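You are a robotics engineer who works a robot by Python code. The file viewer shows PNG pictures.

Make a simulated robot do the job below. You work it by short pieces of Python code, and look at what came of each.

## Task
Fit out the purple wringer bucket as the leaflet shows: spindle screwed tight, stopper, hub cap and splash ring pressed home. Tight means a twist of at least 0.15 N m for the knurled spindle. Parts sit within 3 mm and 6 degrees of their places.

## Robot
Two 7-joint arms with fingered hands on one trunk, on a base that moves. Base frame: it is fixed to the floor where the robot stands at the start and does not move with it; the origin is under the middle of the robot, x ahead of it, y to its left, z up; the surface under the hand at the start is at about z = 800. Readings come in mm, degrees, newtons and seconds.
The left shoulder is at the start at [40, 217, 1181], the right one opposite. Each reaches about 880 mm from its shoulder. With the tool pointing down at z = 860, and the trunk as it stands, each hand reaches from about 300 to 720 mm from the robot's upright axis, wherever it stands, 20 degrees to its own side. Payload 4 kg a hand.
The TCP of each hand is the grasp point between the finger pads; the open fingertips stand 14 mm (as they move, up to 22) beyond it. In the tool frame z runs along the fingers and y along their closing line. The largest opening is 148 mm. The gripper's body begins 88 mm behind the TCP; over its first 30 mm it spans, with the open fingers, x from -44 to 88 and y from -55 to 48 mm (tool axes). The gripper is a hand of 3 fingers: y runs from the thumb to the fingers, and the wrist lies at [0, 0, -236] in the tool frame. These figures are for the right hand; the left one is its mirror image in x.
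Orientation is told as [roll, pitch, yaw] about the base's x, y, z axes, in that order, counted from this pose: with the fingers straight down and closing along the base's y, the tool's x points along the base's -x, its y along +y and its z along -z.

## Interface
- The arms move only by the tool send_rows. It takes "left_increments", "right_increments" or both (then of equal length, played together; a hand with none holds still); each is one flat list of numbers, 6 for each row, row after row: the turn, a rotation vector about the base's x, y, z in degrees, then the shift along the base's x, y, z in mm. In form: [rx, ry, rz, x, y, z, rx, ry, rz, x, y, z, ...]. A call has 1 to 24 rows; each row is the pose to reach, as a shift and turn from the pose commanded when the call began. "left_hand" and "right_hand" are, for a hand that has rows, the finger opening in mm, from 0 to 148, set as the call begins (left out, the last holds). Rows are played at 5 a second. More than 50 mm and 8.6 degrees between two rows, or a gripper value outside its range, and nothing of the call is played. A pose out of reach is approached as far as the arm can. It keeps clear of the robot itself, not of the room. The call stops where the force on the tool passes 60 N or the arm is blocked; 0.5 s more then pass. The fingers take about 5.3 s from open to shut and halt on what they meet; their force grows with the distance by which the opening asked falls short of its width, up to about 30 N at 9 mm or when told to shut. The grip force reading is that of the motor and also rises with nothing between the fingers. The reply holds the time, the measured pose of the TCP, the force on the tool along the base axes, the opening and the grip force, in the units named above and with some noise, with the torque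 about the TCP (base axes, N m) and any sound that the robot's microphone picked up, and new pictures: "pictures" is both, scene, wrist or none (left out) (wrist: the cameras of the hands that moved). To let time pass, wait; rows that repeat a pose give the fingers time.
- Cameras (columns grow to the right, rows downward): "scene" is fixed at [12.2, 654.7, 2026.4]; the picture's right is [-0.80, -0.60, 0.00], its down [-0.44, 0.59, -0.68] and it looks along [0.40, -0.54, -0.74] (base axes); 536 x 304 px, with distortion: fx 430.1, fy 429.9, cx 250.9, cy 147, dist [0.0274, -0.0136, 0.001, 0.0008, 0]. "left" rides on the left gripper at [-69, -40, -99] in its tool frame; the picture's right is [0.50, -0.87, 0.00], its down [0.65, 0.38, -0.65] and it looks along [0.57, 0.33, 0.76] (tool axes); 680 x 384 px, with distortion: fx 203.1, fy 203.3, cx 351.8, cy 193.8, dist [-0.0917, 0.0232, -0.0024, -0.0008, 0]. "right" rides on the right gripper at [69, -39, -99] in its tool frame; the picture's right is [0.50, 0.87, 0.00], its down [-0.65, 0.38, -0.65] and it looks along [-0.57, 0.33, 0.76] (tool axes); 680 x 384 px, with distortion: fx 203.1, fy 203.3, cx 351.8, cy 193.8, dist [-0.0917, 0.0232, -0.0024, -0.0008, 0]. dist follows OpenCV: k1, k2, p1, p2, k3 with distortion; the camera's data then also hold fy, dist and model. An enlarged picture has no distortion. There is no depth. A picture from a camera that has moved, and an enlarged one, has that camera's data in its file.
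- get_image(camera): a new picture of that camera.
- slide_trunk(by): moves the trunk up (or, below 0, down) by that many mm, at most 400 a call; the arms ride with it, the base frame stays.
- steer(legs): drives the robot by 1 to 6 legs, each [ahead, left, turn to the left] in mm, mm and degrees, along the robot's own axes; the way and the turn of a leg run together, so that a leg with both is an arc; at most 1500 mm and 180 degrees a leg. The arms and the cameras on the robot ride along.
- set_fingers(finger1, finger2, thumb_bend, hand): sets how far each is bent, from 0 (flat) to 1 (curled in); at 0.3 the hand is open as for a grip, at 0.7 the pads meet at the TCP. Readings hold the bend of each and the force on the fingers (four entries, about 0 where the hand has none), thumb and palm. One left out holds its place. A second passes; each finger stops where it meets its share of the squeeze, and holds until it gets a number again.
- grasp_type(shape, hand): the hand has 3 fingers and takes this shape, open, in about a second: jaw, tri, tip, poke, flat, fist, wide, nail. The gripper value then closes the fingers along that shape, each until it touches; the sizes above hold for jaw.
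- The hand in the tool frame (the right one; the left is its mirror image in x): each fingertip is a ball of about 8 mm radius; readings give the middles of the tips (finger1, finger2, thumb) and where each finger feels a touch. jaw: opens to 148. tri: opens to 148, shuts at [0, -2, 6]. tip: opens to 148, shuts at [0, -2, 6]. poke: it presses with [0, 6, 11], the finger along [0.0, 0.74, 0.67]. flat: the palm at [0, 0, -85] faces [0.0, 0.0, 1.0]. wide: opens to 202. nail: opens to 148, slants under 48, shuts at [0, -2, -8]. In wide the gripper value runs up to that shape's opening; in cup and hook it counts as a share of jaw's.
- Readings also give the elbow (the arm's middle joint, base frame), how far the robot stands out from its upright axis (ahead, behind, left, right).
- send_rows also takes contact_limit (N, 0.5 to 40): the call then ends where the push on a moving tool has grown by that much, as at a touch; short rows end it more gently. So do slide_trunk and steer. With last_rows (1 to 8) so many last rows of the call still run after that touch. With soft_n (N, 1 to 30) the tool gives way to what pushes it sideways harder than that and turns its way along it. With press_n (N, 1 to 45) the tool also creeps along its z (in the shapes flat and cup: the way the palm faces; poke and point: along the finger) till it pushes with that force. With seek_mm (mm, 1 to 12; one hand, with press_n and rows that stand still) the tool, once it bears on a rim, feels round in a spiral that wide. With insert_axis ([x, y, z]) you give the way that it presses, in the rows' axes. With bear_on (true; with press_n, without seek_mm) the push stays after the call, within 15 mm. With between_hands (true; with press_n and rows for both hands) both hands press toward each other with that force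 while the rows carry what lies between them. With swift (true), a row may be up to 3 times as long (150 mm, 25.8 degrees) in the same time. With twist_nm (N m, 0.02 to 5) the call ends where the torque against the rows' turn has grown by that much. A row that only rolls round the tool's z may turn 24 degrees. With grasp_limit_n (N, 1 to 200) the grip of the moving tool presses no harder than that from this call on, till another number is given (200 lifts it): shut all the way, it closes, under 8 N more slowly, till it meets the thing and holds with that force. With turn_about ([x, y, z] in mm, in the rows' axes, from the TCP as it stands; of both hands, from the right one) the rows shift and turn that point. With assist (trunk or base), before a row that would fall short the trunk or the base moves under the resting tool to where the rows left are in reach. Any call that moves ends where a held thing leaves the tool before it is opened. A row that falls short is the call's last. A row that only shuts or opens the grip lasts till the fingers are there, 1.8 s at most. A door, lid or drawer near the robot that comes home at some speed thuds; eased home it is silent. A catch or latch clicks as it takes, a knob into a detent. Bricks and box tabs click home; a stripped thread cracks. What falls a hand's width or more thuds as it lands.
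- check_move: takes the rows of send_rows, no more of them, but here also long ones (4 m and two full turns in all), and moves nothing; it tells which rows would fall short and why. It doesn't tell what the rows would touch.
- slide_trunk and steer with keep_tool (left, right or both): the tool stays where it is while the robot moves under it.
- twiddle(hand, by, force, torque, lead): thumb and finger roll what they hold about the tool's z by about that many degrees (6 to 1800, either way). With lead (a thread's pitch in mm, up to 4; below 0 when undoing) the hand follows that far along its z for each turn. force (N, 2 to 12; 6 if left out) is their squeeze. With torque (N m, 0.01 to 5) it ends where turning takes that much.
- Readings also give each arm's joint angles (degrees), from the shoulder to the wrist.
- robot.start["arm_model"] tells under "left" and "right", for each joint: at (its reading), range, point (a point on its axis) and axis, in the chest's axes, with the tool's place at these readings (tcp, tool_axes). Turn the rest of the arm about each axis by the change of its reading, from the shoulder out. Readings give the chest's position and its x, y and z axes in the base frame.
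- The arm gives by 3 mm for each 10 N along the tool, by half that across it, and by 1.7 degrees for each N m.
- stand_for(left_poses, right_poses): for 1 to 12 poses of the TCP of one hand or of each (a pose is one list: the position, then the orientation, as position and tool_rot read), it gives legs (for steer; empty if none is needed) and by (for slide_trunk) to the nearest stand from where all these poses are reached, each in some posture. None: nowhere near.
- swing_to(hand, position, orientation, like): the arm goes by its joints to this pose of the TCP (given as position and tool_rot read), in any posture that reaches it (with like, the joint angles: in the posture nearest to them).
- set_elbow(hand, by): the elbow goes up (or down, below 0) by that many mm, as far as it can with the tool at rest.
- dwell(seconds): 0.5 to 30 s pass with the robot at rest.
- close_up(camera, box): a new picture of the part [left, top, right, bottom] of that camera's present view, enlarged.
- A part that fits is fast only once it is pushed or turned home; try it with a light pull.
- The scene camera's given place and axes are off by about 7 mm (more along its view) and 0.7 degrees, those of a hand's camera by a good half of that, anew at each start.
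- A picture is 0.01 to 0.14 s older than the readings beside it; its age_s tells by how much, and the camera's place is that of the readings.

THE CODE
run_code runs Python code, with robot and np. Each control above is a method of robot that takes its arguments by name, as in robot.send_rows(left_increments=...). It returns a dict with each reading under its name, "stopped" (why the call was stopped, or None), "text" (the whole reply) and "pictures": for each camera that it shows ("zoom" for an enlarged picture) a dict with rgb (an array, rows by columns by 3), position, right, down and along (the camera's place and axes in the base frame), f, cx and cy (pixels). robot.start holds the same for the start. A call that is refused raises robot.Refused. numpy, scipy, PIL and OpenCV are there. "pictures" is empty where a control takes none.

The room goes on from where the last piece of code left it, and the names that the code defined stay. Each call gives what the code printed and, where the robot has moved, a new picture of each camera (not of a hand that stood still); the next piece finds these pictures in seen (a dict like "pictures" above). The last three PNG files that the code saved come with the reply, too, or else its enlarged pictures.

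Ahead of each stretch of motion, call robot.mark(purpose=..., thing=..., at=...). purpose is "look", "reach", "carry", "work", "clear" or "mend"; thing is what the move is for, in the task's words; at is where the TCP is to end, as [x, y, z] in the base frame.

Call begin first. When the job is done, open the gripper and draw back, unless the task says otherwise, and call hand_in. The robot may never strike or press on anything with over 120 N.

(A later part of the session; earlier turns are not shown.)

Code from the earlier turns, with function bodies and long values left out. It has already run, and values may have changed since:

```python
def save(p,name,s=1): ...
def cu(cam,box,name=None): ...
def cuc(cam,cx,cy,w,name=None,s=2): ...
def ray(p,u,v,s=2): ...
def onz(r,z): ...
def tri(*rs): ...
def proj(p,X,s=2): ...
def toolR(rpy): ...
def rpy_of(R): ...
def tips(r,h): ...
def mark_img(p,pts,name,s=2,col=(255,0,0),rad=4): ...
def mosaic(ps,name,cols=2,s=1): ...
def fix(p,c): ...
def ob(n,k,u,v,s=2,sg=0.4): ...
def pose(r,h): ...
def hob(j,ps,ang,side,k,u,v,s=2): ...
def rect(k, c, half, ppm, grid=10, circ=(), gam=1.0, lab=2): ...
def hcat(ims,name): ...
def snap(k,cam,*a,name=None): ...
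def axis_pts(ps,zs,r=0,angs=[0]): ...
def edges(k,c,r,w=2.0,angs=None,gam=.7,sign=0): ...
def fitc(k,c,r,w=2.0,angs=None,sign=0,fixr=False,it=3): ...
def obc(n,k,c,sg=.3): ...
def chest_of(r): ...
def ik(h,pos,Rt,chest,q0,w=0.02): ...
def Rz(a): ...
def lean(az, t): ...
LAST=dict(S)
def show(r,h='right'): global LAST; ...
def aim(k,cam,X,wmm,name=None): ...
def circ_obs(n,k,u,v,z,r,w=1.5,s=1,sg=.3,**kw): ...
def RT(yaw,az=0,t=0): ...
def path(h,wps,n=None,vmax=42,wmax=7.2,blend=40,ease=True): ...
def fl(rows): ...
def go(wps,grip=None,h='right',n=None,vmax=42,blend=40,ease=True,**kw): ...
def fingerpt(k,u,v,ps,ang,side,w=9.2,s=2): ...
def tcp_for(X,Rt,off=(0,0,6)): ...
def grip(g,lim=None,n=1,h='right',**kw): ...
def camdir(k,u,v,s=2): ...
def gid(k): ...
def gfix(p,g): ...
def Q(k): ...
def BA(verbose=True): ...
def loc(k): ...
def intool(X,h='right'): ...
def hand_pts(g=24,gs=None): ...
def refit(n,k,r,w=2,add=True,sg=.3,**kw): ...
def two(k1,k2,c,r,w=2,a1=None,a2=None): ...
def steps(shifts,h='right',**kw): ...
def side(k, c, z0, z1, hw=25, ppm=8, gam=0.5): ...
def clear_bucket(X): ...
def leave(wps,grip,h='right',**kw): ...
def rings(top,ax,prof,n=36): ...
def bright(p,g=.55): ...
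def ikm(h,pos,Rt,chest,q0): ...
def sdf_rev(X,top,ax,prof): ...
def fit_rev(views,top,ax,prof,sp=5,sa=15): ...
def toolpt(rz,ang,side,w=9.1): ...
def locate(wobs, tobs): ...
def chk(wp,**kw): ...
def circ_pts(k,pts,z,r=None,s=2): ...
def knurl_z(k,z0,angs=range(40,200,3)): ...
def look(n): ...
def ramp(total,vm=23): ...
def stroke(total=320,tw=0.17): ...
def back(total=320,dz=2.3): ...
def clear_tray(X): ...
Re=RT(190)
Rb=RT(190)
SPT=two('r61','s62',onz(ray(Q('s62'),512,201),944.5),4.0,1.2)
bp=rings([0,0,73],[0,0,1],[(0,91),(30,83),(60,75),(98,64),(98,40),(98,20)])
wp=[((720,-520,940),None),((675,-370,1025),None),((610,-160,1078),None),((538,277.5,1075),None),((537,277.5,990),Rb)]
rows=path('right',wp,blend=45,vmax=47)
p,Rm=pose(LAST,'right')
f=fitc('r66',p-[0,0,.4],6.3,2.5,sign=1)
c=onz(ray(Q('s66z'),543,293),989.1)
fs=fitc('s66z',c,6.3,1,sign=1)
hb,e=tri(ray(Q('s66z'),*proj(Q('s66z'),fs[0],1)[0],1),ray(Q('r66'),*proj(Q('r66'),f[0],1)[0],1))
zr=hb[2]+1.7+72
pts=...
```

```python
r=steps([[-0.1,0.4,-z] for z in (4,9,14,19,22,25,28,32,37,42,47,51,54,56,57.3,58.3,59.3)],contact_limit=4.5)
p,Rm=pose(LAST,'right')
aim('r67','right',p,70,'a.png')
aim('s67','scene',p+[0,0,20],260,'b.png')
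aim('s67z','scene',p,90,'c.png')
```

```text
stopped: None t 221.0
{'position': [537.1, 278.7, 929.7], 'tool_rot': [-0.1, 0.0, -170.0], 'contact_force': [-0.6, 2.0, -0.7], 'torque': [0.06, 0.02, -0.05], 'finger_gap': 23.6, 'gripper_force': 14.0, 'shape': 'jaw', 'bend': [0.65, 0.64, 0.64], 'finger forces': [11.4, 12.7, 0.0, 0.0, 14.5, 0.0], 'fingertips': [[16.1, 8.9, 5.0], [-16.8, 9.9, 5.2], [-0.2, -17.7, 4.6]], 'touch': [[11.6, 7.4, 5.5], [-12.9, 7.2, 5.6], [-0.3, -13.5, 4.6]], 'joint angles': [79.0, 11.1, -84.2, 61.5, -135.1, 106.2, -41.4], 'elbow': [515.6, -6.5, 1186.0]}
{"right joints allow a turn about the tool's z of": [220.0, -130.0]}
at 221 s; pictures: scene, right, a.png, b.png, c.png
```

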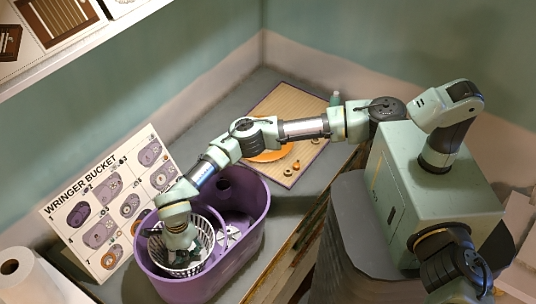

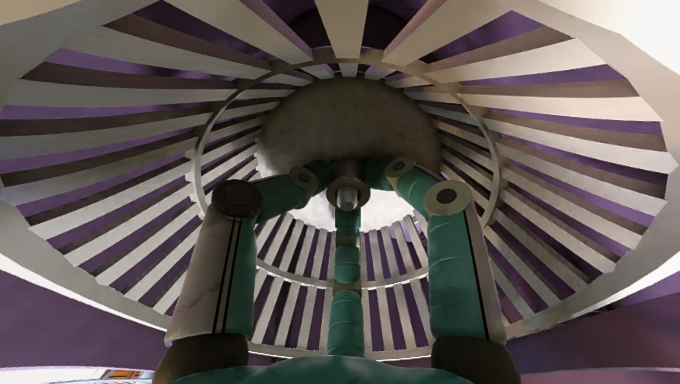

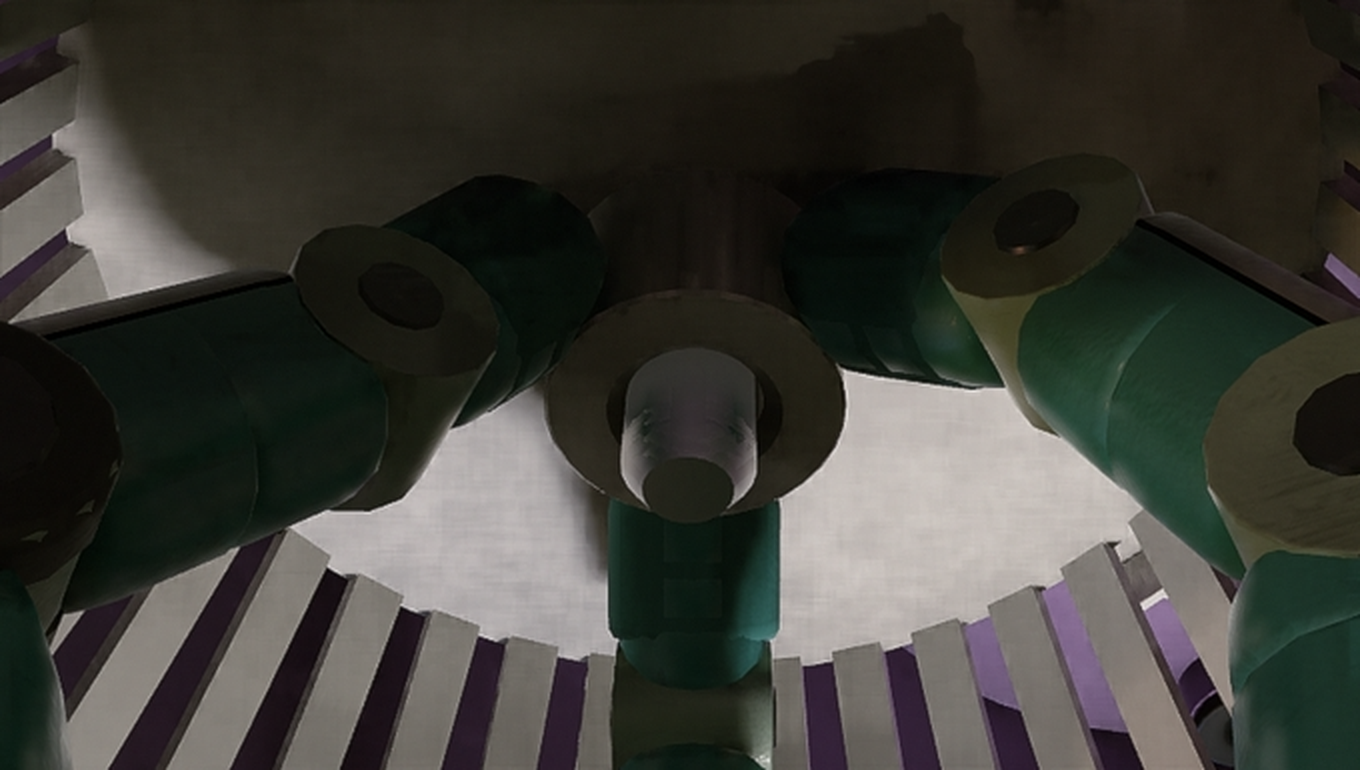

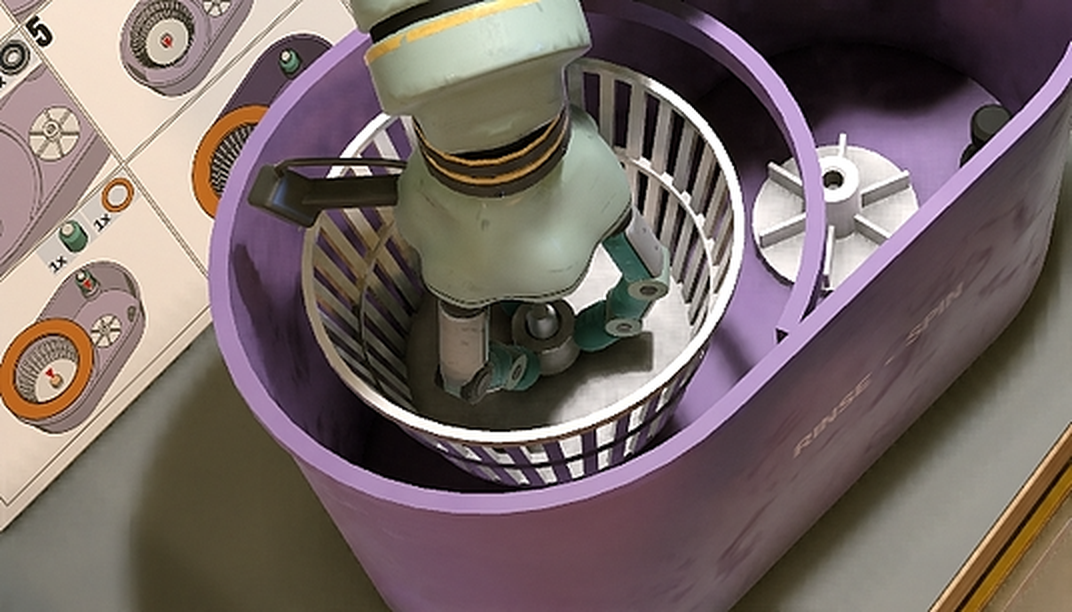

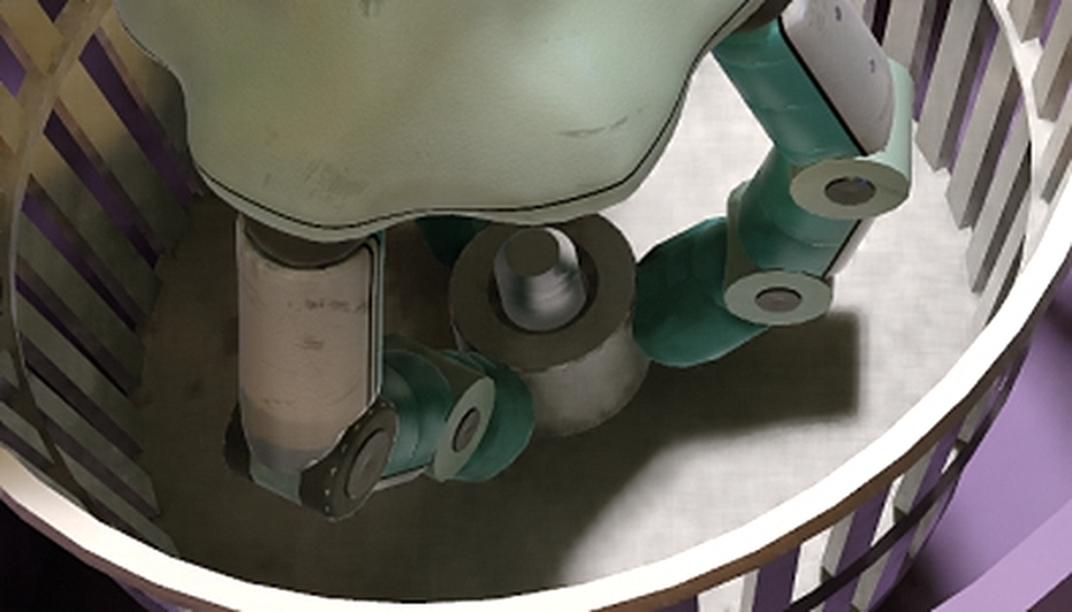

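```python
r=steps([[0,0.4,-z] for z in (0.6,1.2,1.8,2.5,3.2,4,5,6)],contact_limit=2.5)
p,Rm=pose(LAST,'right')
aim('r68','right',p,70,'a.png')
aim('s68','scene',(500,-270,815),90,'b.png')
```

```text
stopped: stopped in row 4 (right hand): the force on the tool changed by as much as was asked; the commanded pose now lies on the row's line, as far along as the tool got t 222.2
{'position': [537.3, 279.2, 929.4], 'tool_rot': [0.0, -0.1, -170.0], 'contact_force': [-0.8, 0.1, -0.3], 'torque': [0.03, 0.04, 0.0], 'finger_gap': 23.6, 'gripper_force': 13.8, 'shape': 'jaw', 'bend': [0.65, 0.64, 0.64], 'finger forces': [11.8, 13.3, 0.1, 0.0, 13.5, 0.0], 'fingertips': [[16.1, 8.9, 5.0], [-16.8, 9.9, 5.2], [-0.5, -17.3, 4.5]], 'touch': [[11.8, 7.6, 5.2], [-12.7, 6.8, 4.5], [0.2, -11.3, 4.8]], 'joint angles': [79.0, 10.8, -84.3, 60.9, -135.0, 106.1, -41.7], 'elbow': [512.8, -3.4, 1184.5]}
{"right joints allow a turn about the tool's z of": [230.0, -130.0], 'stopped in row 4 (right hand)': "the force on the tool changed by as much as was asked; the commanded pose now lies on the row's line, as far along as the tool got"}
at 222 s; pictures: scene, a.png, b.png
```

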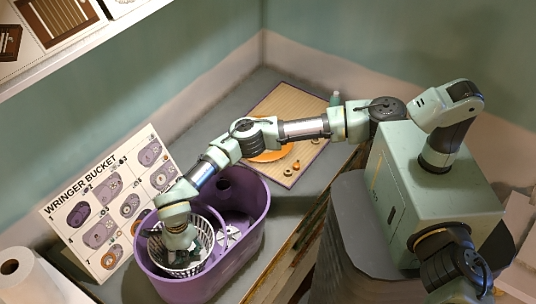

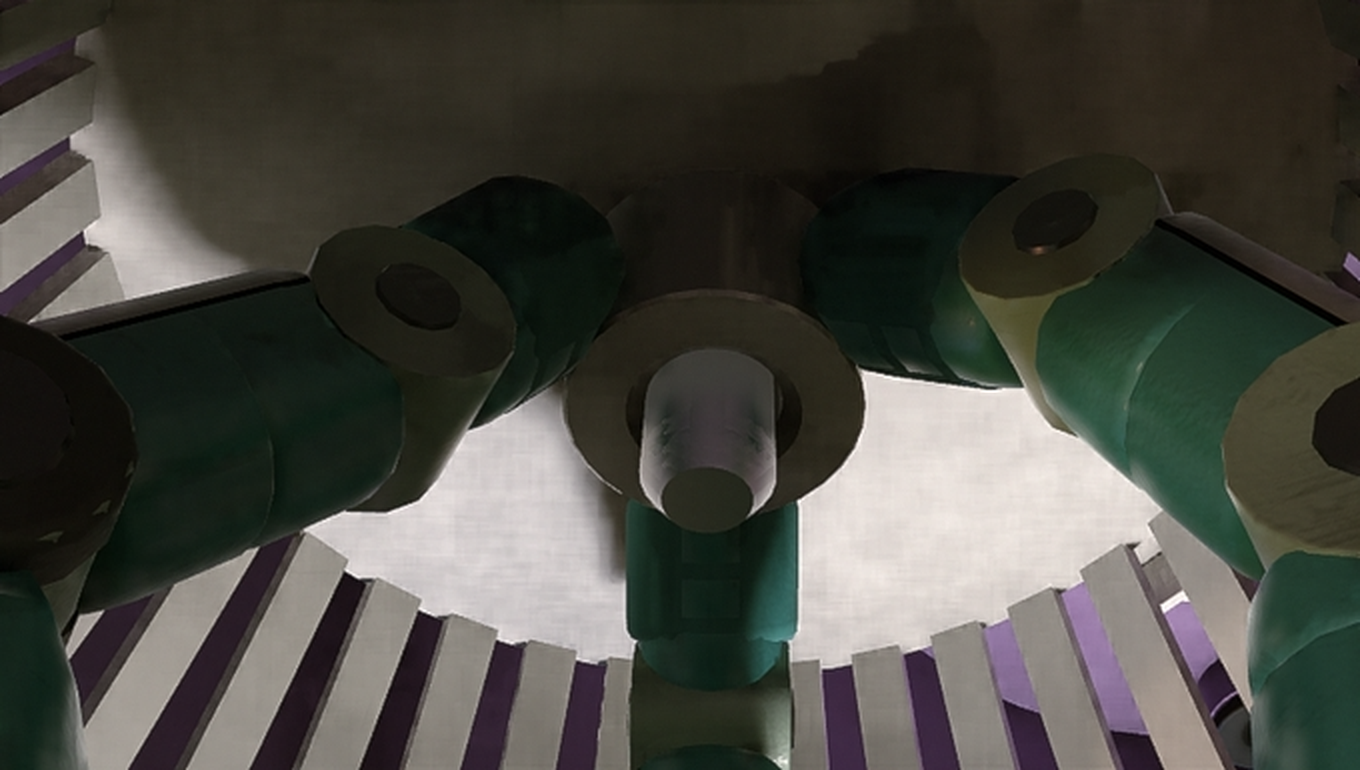

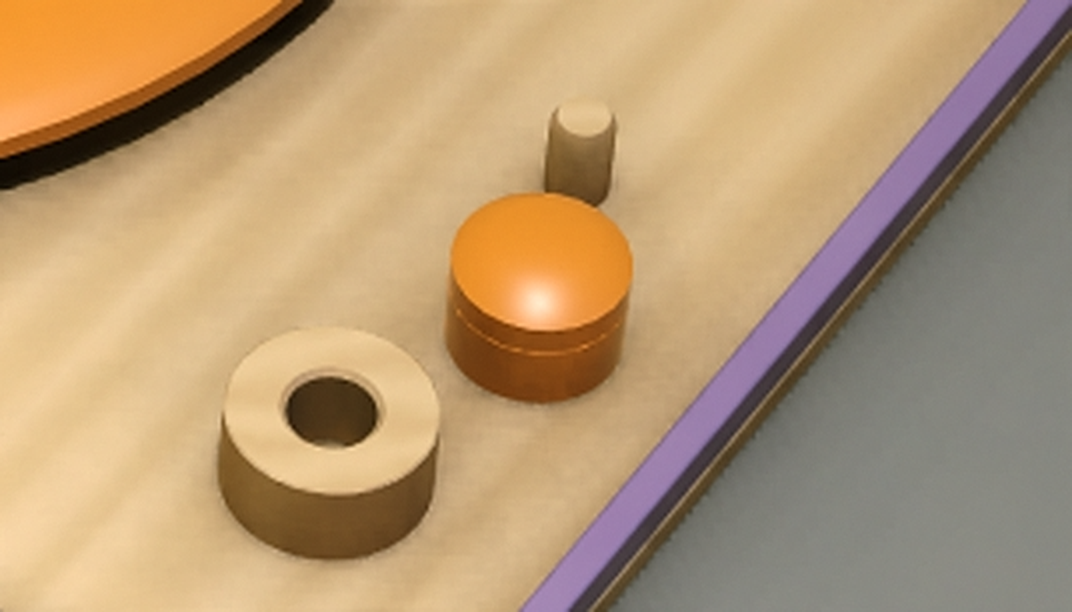

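```python
CAP=fitc('s68',onz(ray(Q('s68'),542,262),823),13.4,1)[0];print(CAP)
print([onz(ray(Q('s68'),u,v),816) for u,v in [(700,398),(600,520)]])
p,Rm=pose(LAST,'right')
Rc=RT(218)
robot.mark(purpose='clear',thing='basket',at=[float(p[0]),float(p[1]),1025])
r=leave([((p[0],p[1],1025),Rm)],39,vmax=35)
aim('r69','right',(537,277,935),70,'a.png')
snap('r69f','right')
robot.mark(purpose='reach',thing='hub cap',at=[float(CAP[0]),float(CAP[1]),822])
wp=[((537,270,1062),None),((550,-70,1060),None),((CAP[0]+10,CAP[1]+10,960),Rc),((CAP[0],CAP[1],872),Rc)]
if chk(wp,blend=60,vmax=46):
    r=go(wp,blend=60,vmax=46)
    aim('r70','right',CAP-[0,0,6],70,'b.png')
    aim('s70b','scene',CAP,90)
    aim('s70','scene',(536,278,950),260,'c.png')
    aim('s70z','scene',(537,277,938),70)
```

```text
[ 501.1 -272.1  823. ]
[array([ 470.8, -268.9,  816. ]), array([ 470.3, -240.6,  816. ])]
stopped: None t 224.9
{'position': [536.6, 278.3, 1025.7], 'tool_rot': [0.0, 0.0, -170.0], 'contact_force': [1.0, 0.0, 0.0], 'torque': [0.03, 0.0, -0.01], 'finger_gap': 39.6, 'gripper_force': 0.0, 'shape': 'jaw', 'bend': [0.6, 0.6, 0.59], 'finger forces': [0.0, 0.1, 0.0, 0.0, 0.0, 0.0], 'fingertips': [[22.8, 12.7, 4.5], [-23.9, 14.0, 6.6], [-0.6, -26.8, 6.4]], 'joint angles': [89.1, 12.0, -85.4, 64.1, -130.7, 114.2, -43.6], 'elbow': [523.5, -7.2, 1248.0]}
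{"right joints allow a turn about the tool's z of": [230.0, -130.0]}
17 2.2 44.8 every row is in reach
stopped: None t 229.7
{'position': [500.9, -271.4, 872.6], 'tool_rot': [0.1, 0.0, -142.3], 'contact_force': [-0.2, 0.0, 0.4], 'torque': [-0.01, -0.02, -0.02], 'finger_gap': 39.6, 'gripper_force': 0.1, 'shape': 'jaw', 'bend': [0.6, 0.6, 0.59], 'finger forces': [0.1, 0.1, 0.0, 0.1, 0.0, 0.1], 'fingertips': [[22.8, 12.7, 4.5], [-23.9, 14.0, 6.6], [-0.6, -26.8, 6.4]], 'joint angles': [71.0, 98.9, -108.9, 134.1, -136.5, 72.6, -64.3], 'elbow': [446.1, -508.9, 1252.2]}
{"right joints allow a turn about the tool's z of": [250.0, -110.0]}
at 230 s; pictures: scene, right, a.png, b.png, c.png
```

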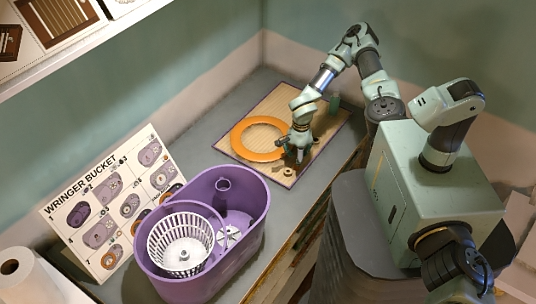

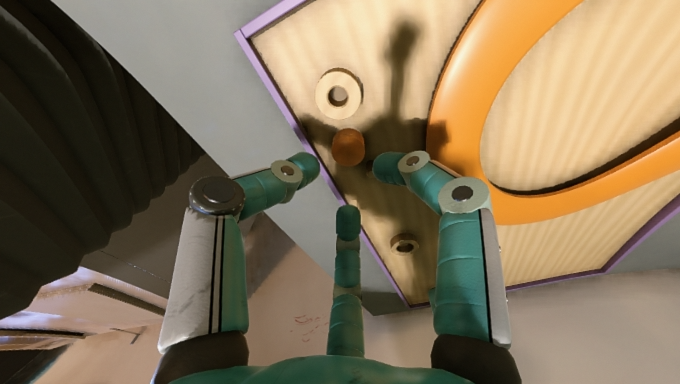

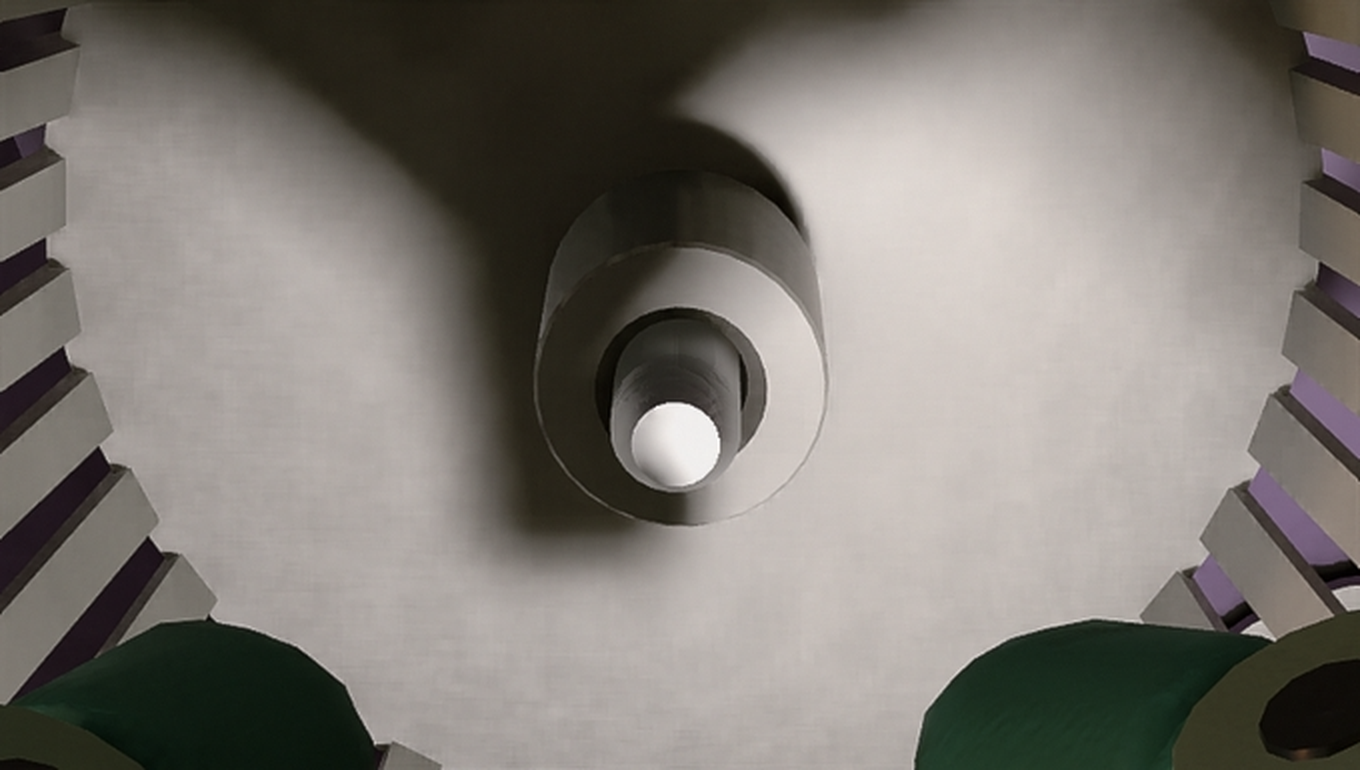

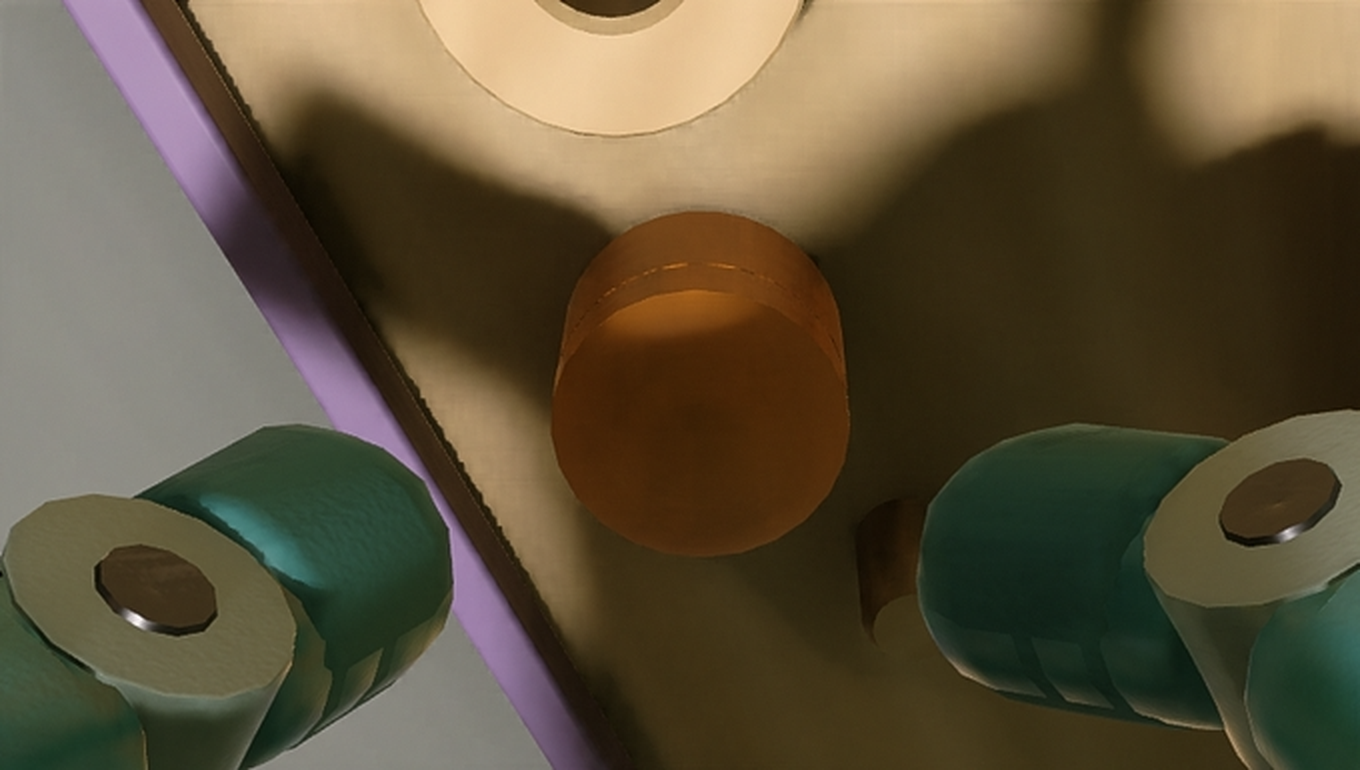

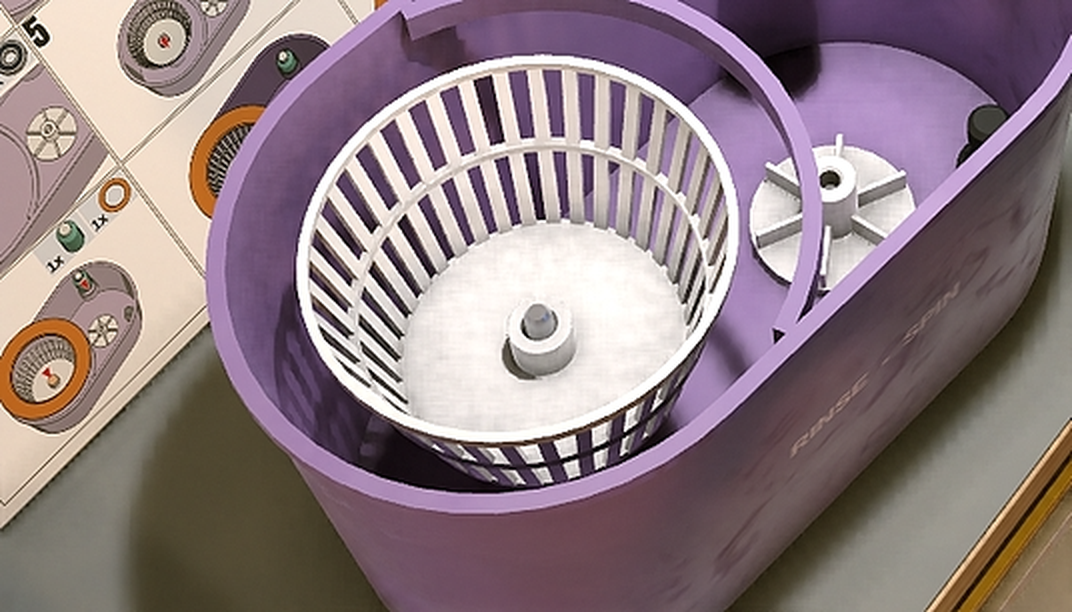

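```python
SPT=two('r69','s70z',SPT,4.0,1.2)
HUBT=two('r69','s70z',(537,277.3,931),8.0,1.2)
f=fitc('r70',onz(ray(Q('r70'),701,420),823),13.4,1);print(f,intool(f[0]))
tg=np.r_[f[0][:2],822.]
if np.linalg.norm(tg[:2]-CAP[:2])<4:
    r=go([(tg+[0,0,30],Rc),(tg,Rc)],vmax=8,blend=10,contact_limit=4)
    p,Rm=pose(LAST,'right')
    aim('r71','right',p,70,'a.png')
    aim('s71','scene',p,90,'b.png')
    f=fitc('r71',f[0],13.4,2);print(f,intool(f[0]))
```

```text
[536.4 277.3 944.9] [0.3 0.3] (4.06, 0.05, 84) (4.02, 0.03, 83) tool [ 363.6 -412.3  -73. ]
[536.8 277.1 933.9] [0.3 0.3] (8.18, 0.03, 82) (8.15, 0.05, 75) tool [ 363.8 -411.9  -62. ]
(array([ 502.6, -273.2,  823. ]), 13.64, 0.03, 88) [ 0.2  2.4 49.6]
stopped: None t 232.5
{'position': [503.9, -272.7, 822.8], 'tool_rot': [-0.1, 0.1, -141.7], 'contact_force': [0.2, -0.3, 0.2], 'torque': [0.02, -0.01, -0.01], 'finger_gap': 39.6, 'gripper_force': 0.1, 'shape': 'jaw', 'bend': [0.6, 0.6, 0.59], 'finger forces': [0.0, 0.1, 0.1, 0.1, 0.0, 0.1], 'fingertips': [[22.8, 12.7, 4.5], [-23.9, 14.0, 6.6], [-0.6, -26.8, 6.4]], 'joint angles': [66.4, 93.2, -114.4, 128.3, -140.5, 62.4, -56.7], 'elbow': [469.2, -485.9, 1239.1]}
{"right joints allow a turn about the tool's z of": [230.0, -110.0]}
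(array([ 502.1, -271.8,  823. ]), 13.54, 0.04, 87) [-0.9 -1.8 -0.2]
at 232 s; pictures: scene, right, a.png, b.png
```

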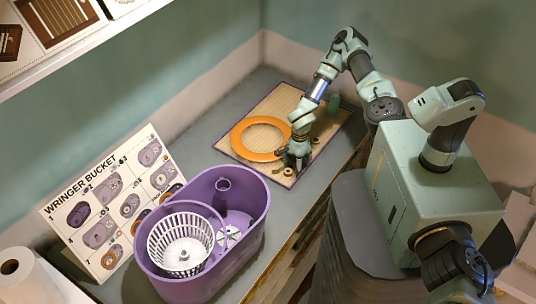

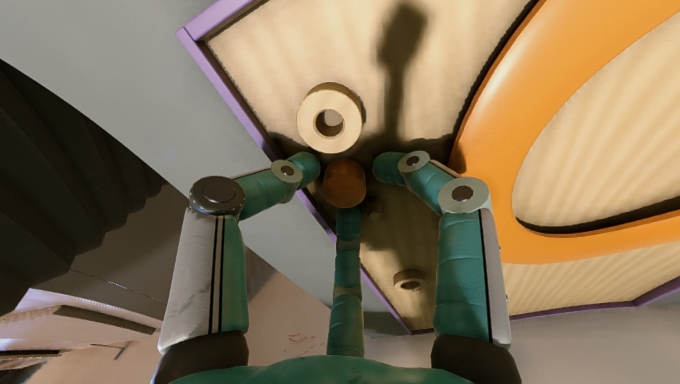

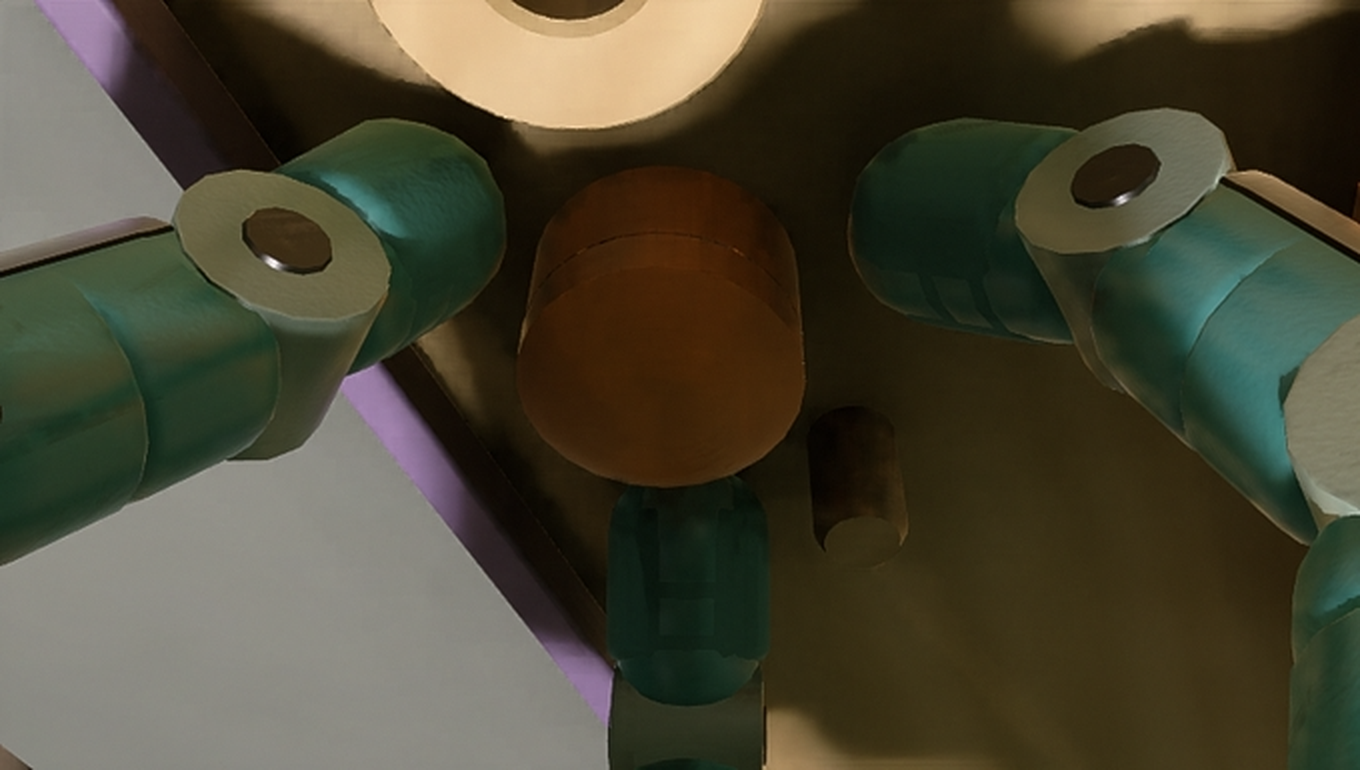

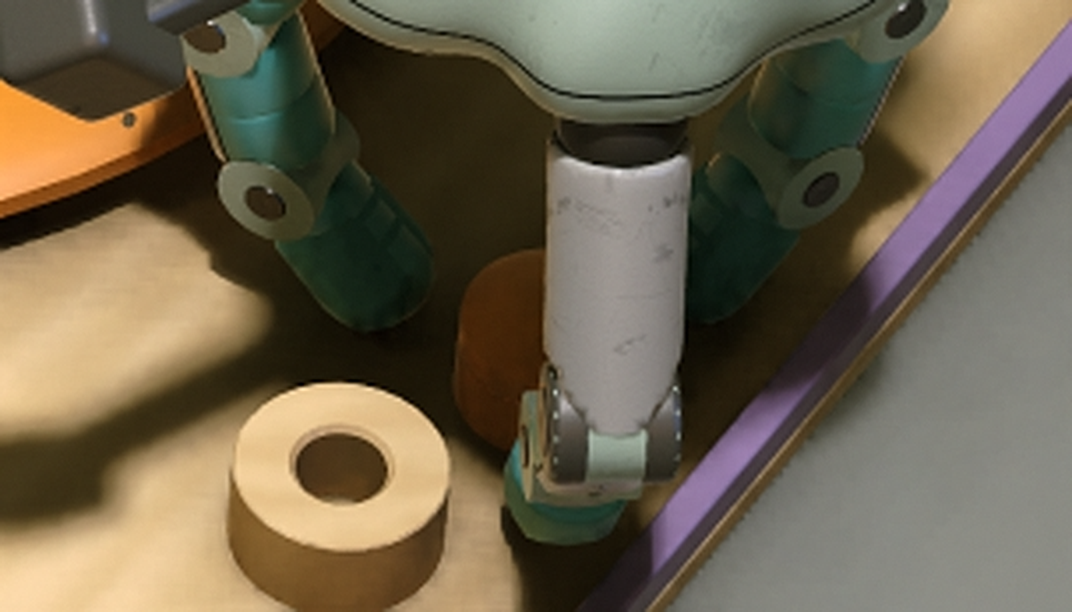

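```python
r=steps([[-2.2,1.0,-1]]*4,right_hand=0,grasp_limit_n=14)
p,Rm=pose(LAST,'right')
aim('r72','right',p,70,'a.png')
f=fitc('r72',p+[0,0,1],13.4,2);print(f,intool(f[0]))
if 20<r['right_finger_gap']<27:
    robot.mark(purpose='carry',thing='hub cap',at=[537,278,951])
    r=steps([[0,0,z] for z in (2,7,16,28,40,48)])
    p,Rm=pose(LAST,'right')
    aim('r73','right',p,70,'b.png')
    f=fitc('r73',p+[0,0,1.5],13.4,2);print(f,intool(f[0]))
```

```text
stopped: None t 233.8
{'position': [500.5, -271.3, 820.9], 'tool_rot': [-0.1, 0.0, -141.7], 'contact_force': [-1.1, -0.6, 0.2], 'mean force': [-0.32, -0.42, 2.18], 'torque': [-0.04, 0.01, 0.02], 'finger_gap': 21.6, 'gripper_force': 13.8, 'shape': 'jaw', 'bend': [0.64, 0.65, 0.64], 'finger forces': [13.9, 14.2, 0.0, 0.1, 14.0, 0.0], 'fingertips': [[15.9, 10.1, 4.4], [-15.1, 8.7, 6.0], [-0.2, -17.9, 6.5]], 'touch': [[11.8, 7.2, 4.8], [-11.3, 5.2, 5.5], [0.0, -13.5, 5.0]], 'joint angles': [66.2, 93.0, -114.6, 128.5, -141.0, 62.3, -55.9], 'elbow': [469.5, -485.2, 1238.2]}
{'left_mean force': [-0.16, -0.06, 0.29], "right joints allow a turn about the tool's z of": [230.0, -110.0]}
(array([ 500.5, -272. ,  821.9]), 14.11, 0.41, 62) [-0.4  0.5 -1. ]
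stopped: None t 235.5
{'position': [501.3, -272.0, 869.8], 'tool_rot': [-0.1, 0.1, -141.7], 'contact_force': [-0.3, 0.5, 0.4], 'torque': [-0.01, 0.0, 0.0], 'finger_gap': 21.6, 'gripper_force': 13.8, 'shape': 'jaw', 'bend': [0.64, 0.65, 0.64], 'finger forces': [13.9, 13.7, 0.0, 0.0, 13.8, 0.1], 'fingertips': [[15.9, 10.1, 4.4], [-15.1, 8.7, 6.0], [-0.2, -17.9, 6.5]], 'touch': [[11.9, 6.3, 5.8], [-11.0, 6.0, 4.8], [0.0, -13.3, 5.5]], 'joint angles': [68.5, 98.7, -107.5, 133.9, -136.7, 71.3, -63.9], 'elbow': [444.1, -505.9, 1254.4]}
{"right joints allow a turn about the tool's z of": [250.0, -110.0]}
(array([ 501.4, -273.8,  871.3]), 13.87, 0.04, 85) [-1.   1.5 -1.5]
at 235 s; pictures: scene, right, a.png, b.png
```

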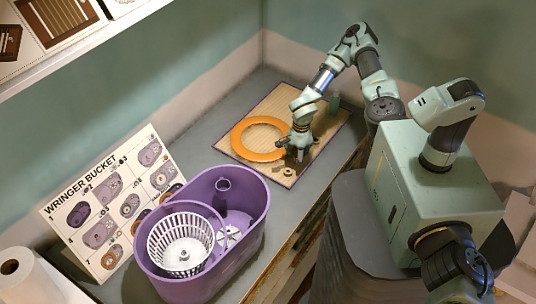

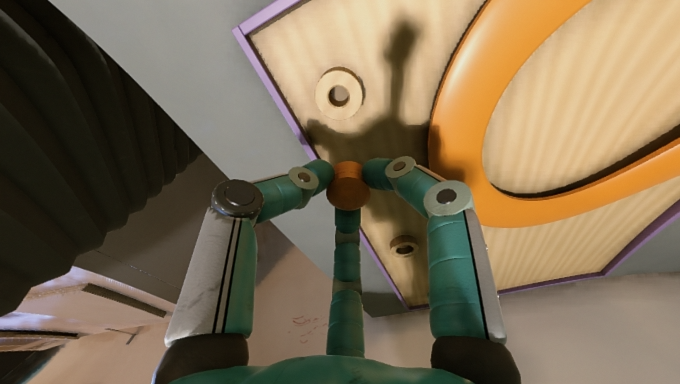

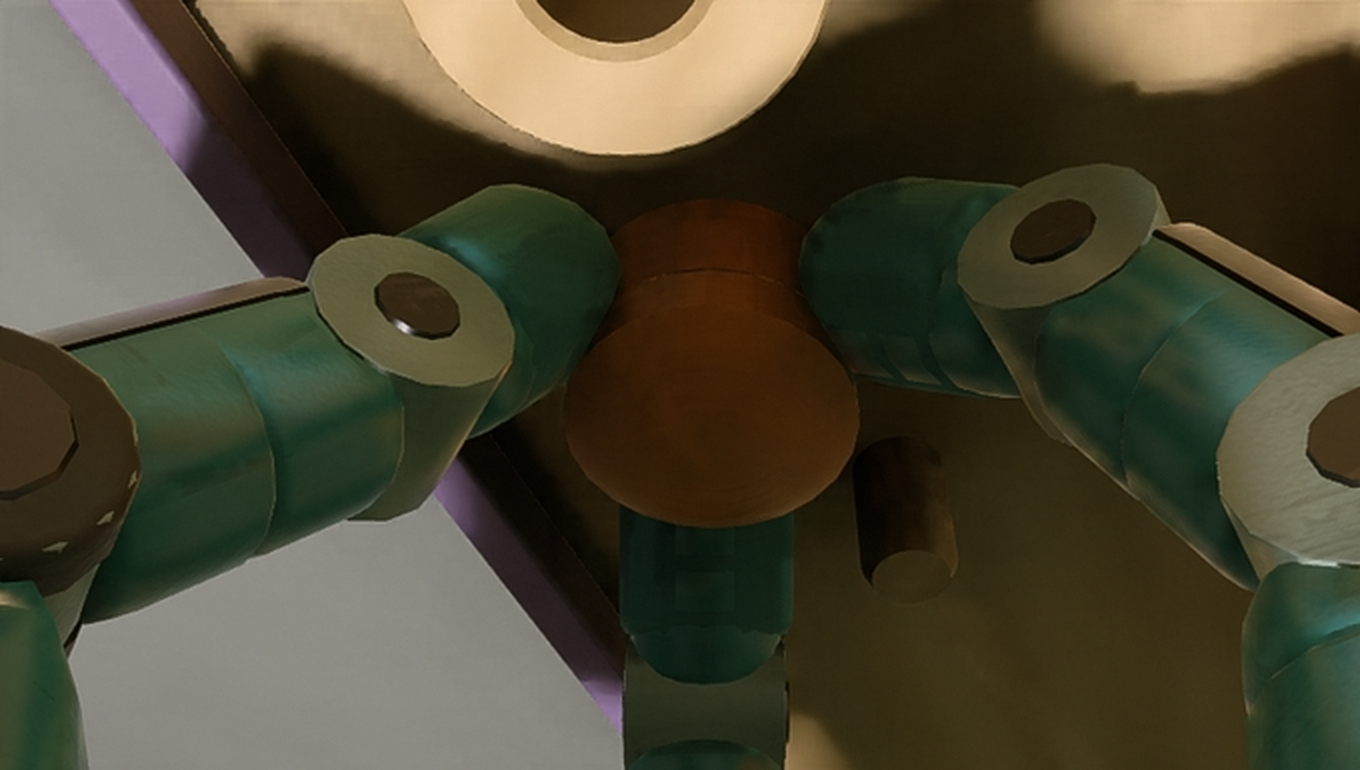

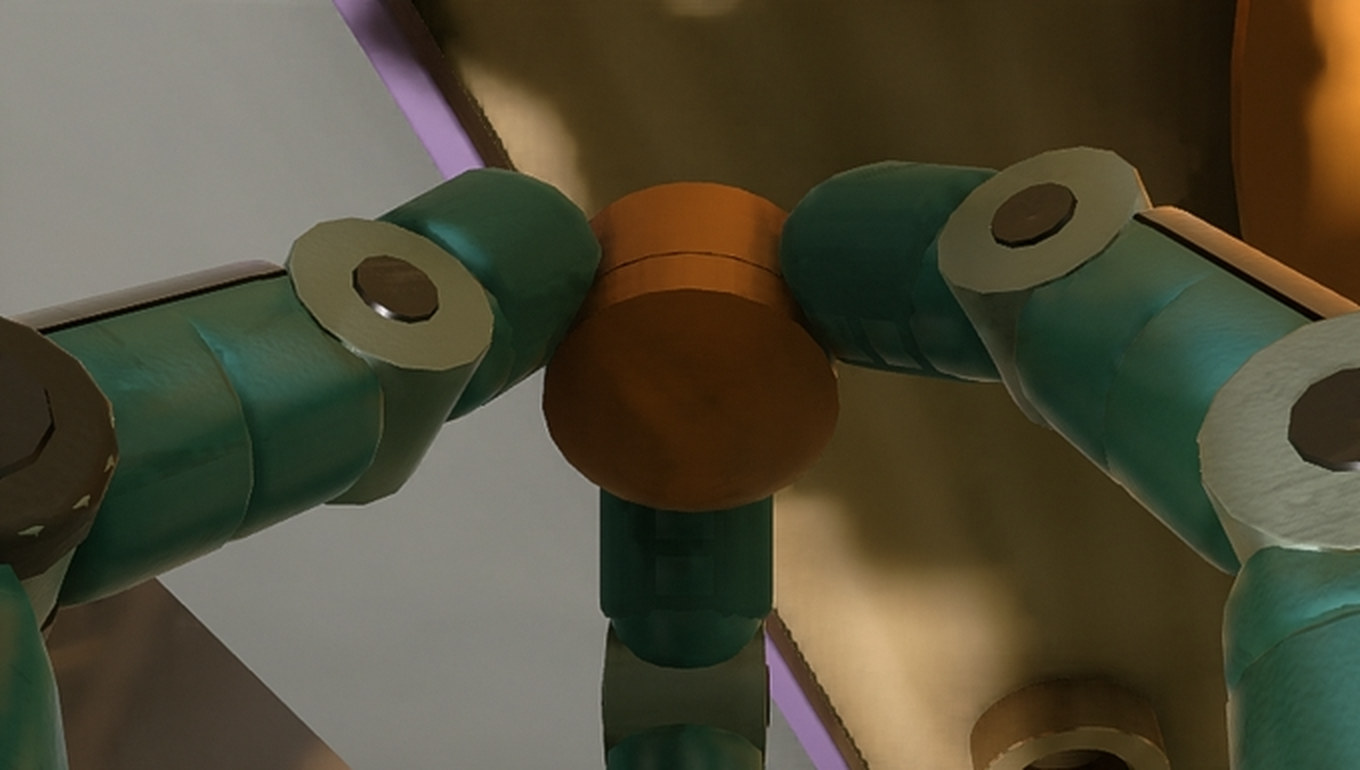

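```python
wp=[((510,-262,965),None),((550,-80,1062),None),((537,278.5,1064),Re),((537,278.5,974),Re)]
if chk(wp,blend=60,vmax=46):
    r=go(wp,blend=60,vmax=46)
    p,Rm=pose(LAST,'right')
    aim('r74','right',p-[0,0,20],70,'a.png')
    aim('s74','scene',p-[0,0,20],90,'b.png')
    cc=two('r74','s74',p+[0,-1.5,2.5],13.6,2)
```

```text
18 2.1 45.5 every row is in reach
stopped: None t 240.3
{'position': [536.4, 277.5, 974.0], 'tool_rot': [0.3, 0.0, -170.3], 'contact_force': [-0.1, 0.1, 0.2], 'torque': [0.04, -0.02, 0.01], 'finger_gap': 21.6, 'gripper_force': 14.1, 'shape': 'jaw', 'bend': [0.64, 0.65, 0.64], 'finger forces': [13.7, 13.5, 0.1, 0.0, 12.8, 0.0], 'fingertips': [[15.9, 10.1, 4.4], [-15.1, 8.7, 6.0], [-0.1, -17.9, 4.6]], 'touch': [[12.6, 6.5, 5.1], [-11.3, 7.0, 5.0], [0.6, -13.3, 5.7]], 'joint angles': [83.8, 11.5, -85.5, 63.0, -132.6, 109.9, -41.8], 'elbow': [521.8, -3.9, 1219.2]}
{"right joints allow a turn about the tool's z of": [230.0, -130.0]}
[538.3 276.  977.1] [0.5 0.5] (13.58, 0.05, 90) (13.49, 0.05, 80) tool [ 1.6  1.8 -3.1]
at 240 s; pictures: scene, right, a.png, b.png
```

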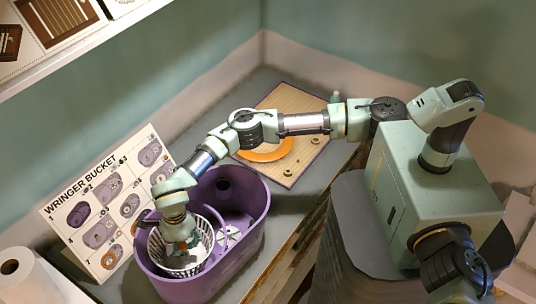

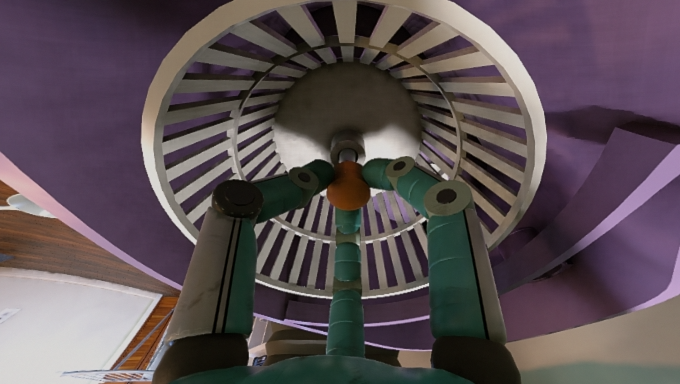

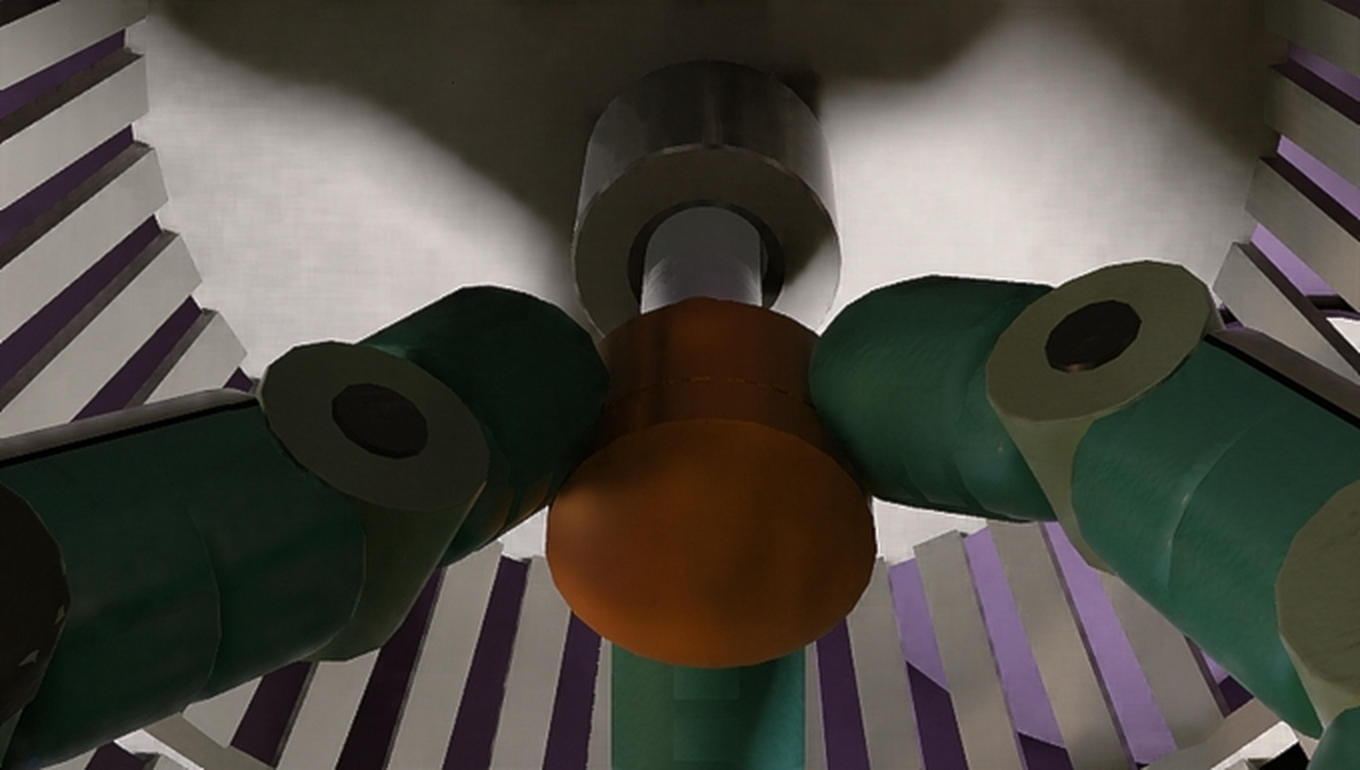

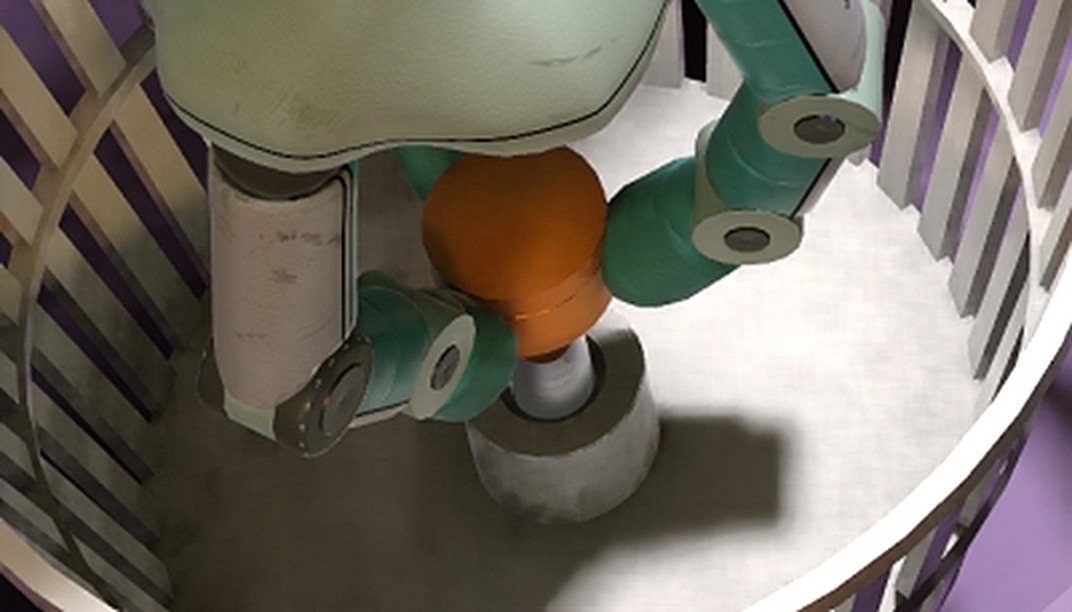

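```python
hh=two('r74','s74',HUBT,8.1,1.5,a1=list(range(-60,140,3)),a2=list(range(80,260,3)))
d=hh-cc;print(d)
if np.linalg.norm(d[:2])<3:
    r=steps([[d[0]*.7,d[1]*.7,-3]]+[[d[0],d[1],-z] for z in (7,11,13,15,17,19,21,22.5,24,25.5)],contact_limit=4)
    p,Rm=pose(LAST,'right')
    aim('r75','right',p-[0,0,10],70,'a.png')
    aim('s75','scene',p-[0,0,10],90,'b.png')
    cc=two('r75','s75',p+[0,-1.5,3],13.6,2)
```

```text
[537.2 276.6 932.7] [0.1 0.1] (7.37, 0.11, 57) (7.6, 0.1, 53) tool [ 0.7  0.8 41.3]
[ -1.1   0.6 -44.5]
stopped: None t 242.7
{'position': [534.4, 278.4, 949.0], 'tool_rot': [0.3, 0.1, -170.3], 'contact_force': [0.0, 0.0, 2.4], 'torque': [-0.02, -0.01, 0.0], 'finger_gap': 21.6, 'gripper_force': 13.3, 'shape': 'jaw', 'bend': [0.64, 0.65, 0.64], 'finger forces': [14.2, 13.8, 0.1, 0.0, 12.8, 0.0], 'fingertips': [[15.9, 10.1, 4.4], [-15.1, 8.7, 6.0], [0.0, -16.3, 4.2]], 'touch': [[11.6, 7.4, 5.0], [-10.7, 6.6, 4.7], [-0.2, -12.8, 4.9]], 'joint angles': [81.4, 10.9, -85.8, 61.9, -133.1, 107.4, -41.0], 'elbow': [515.8, -2.3, 1202.6]}
{"right joints allow a turn about the tool's z of": [230.0, -130.0]}
[537.  277.1 952.1] [0.2 0.2] (13.53, 0.05, 88) (13.47, 0.07, 73) tool [ 2.4  1.8 -3.1]
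at 243 s; pictures: scene, right, a.png, b.png
```

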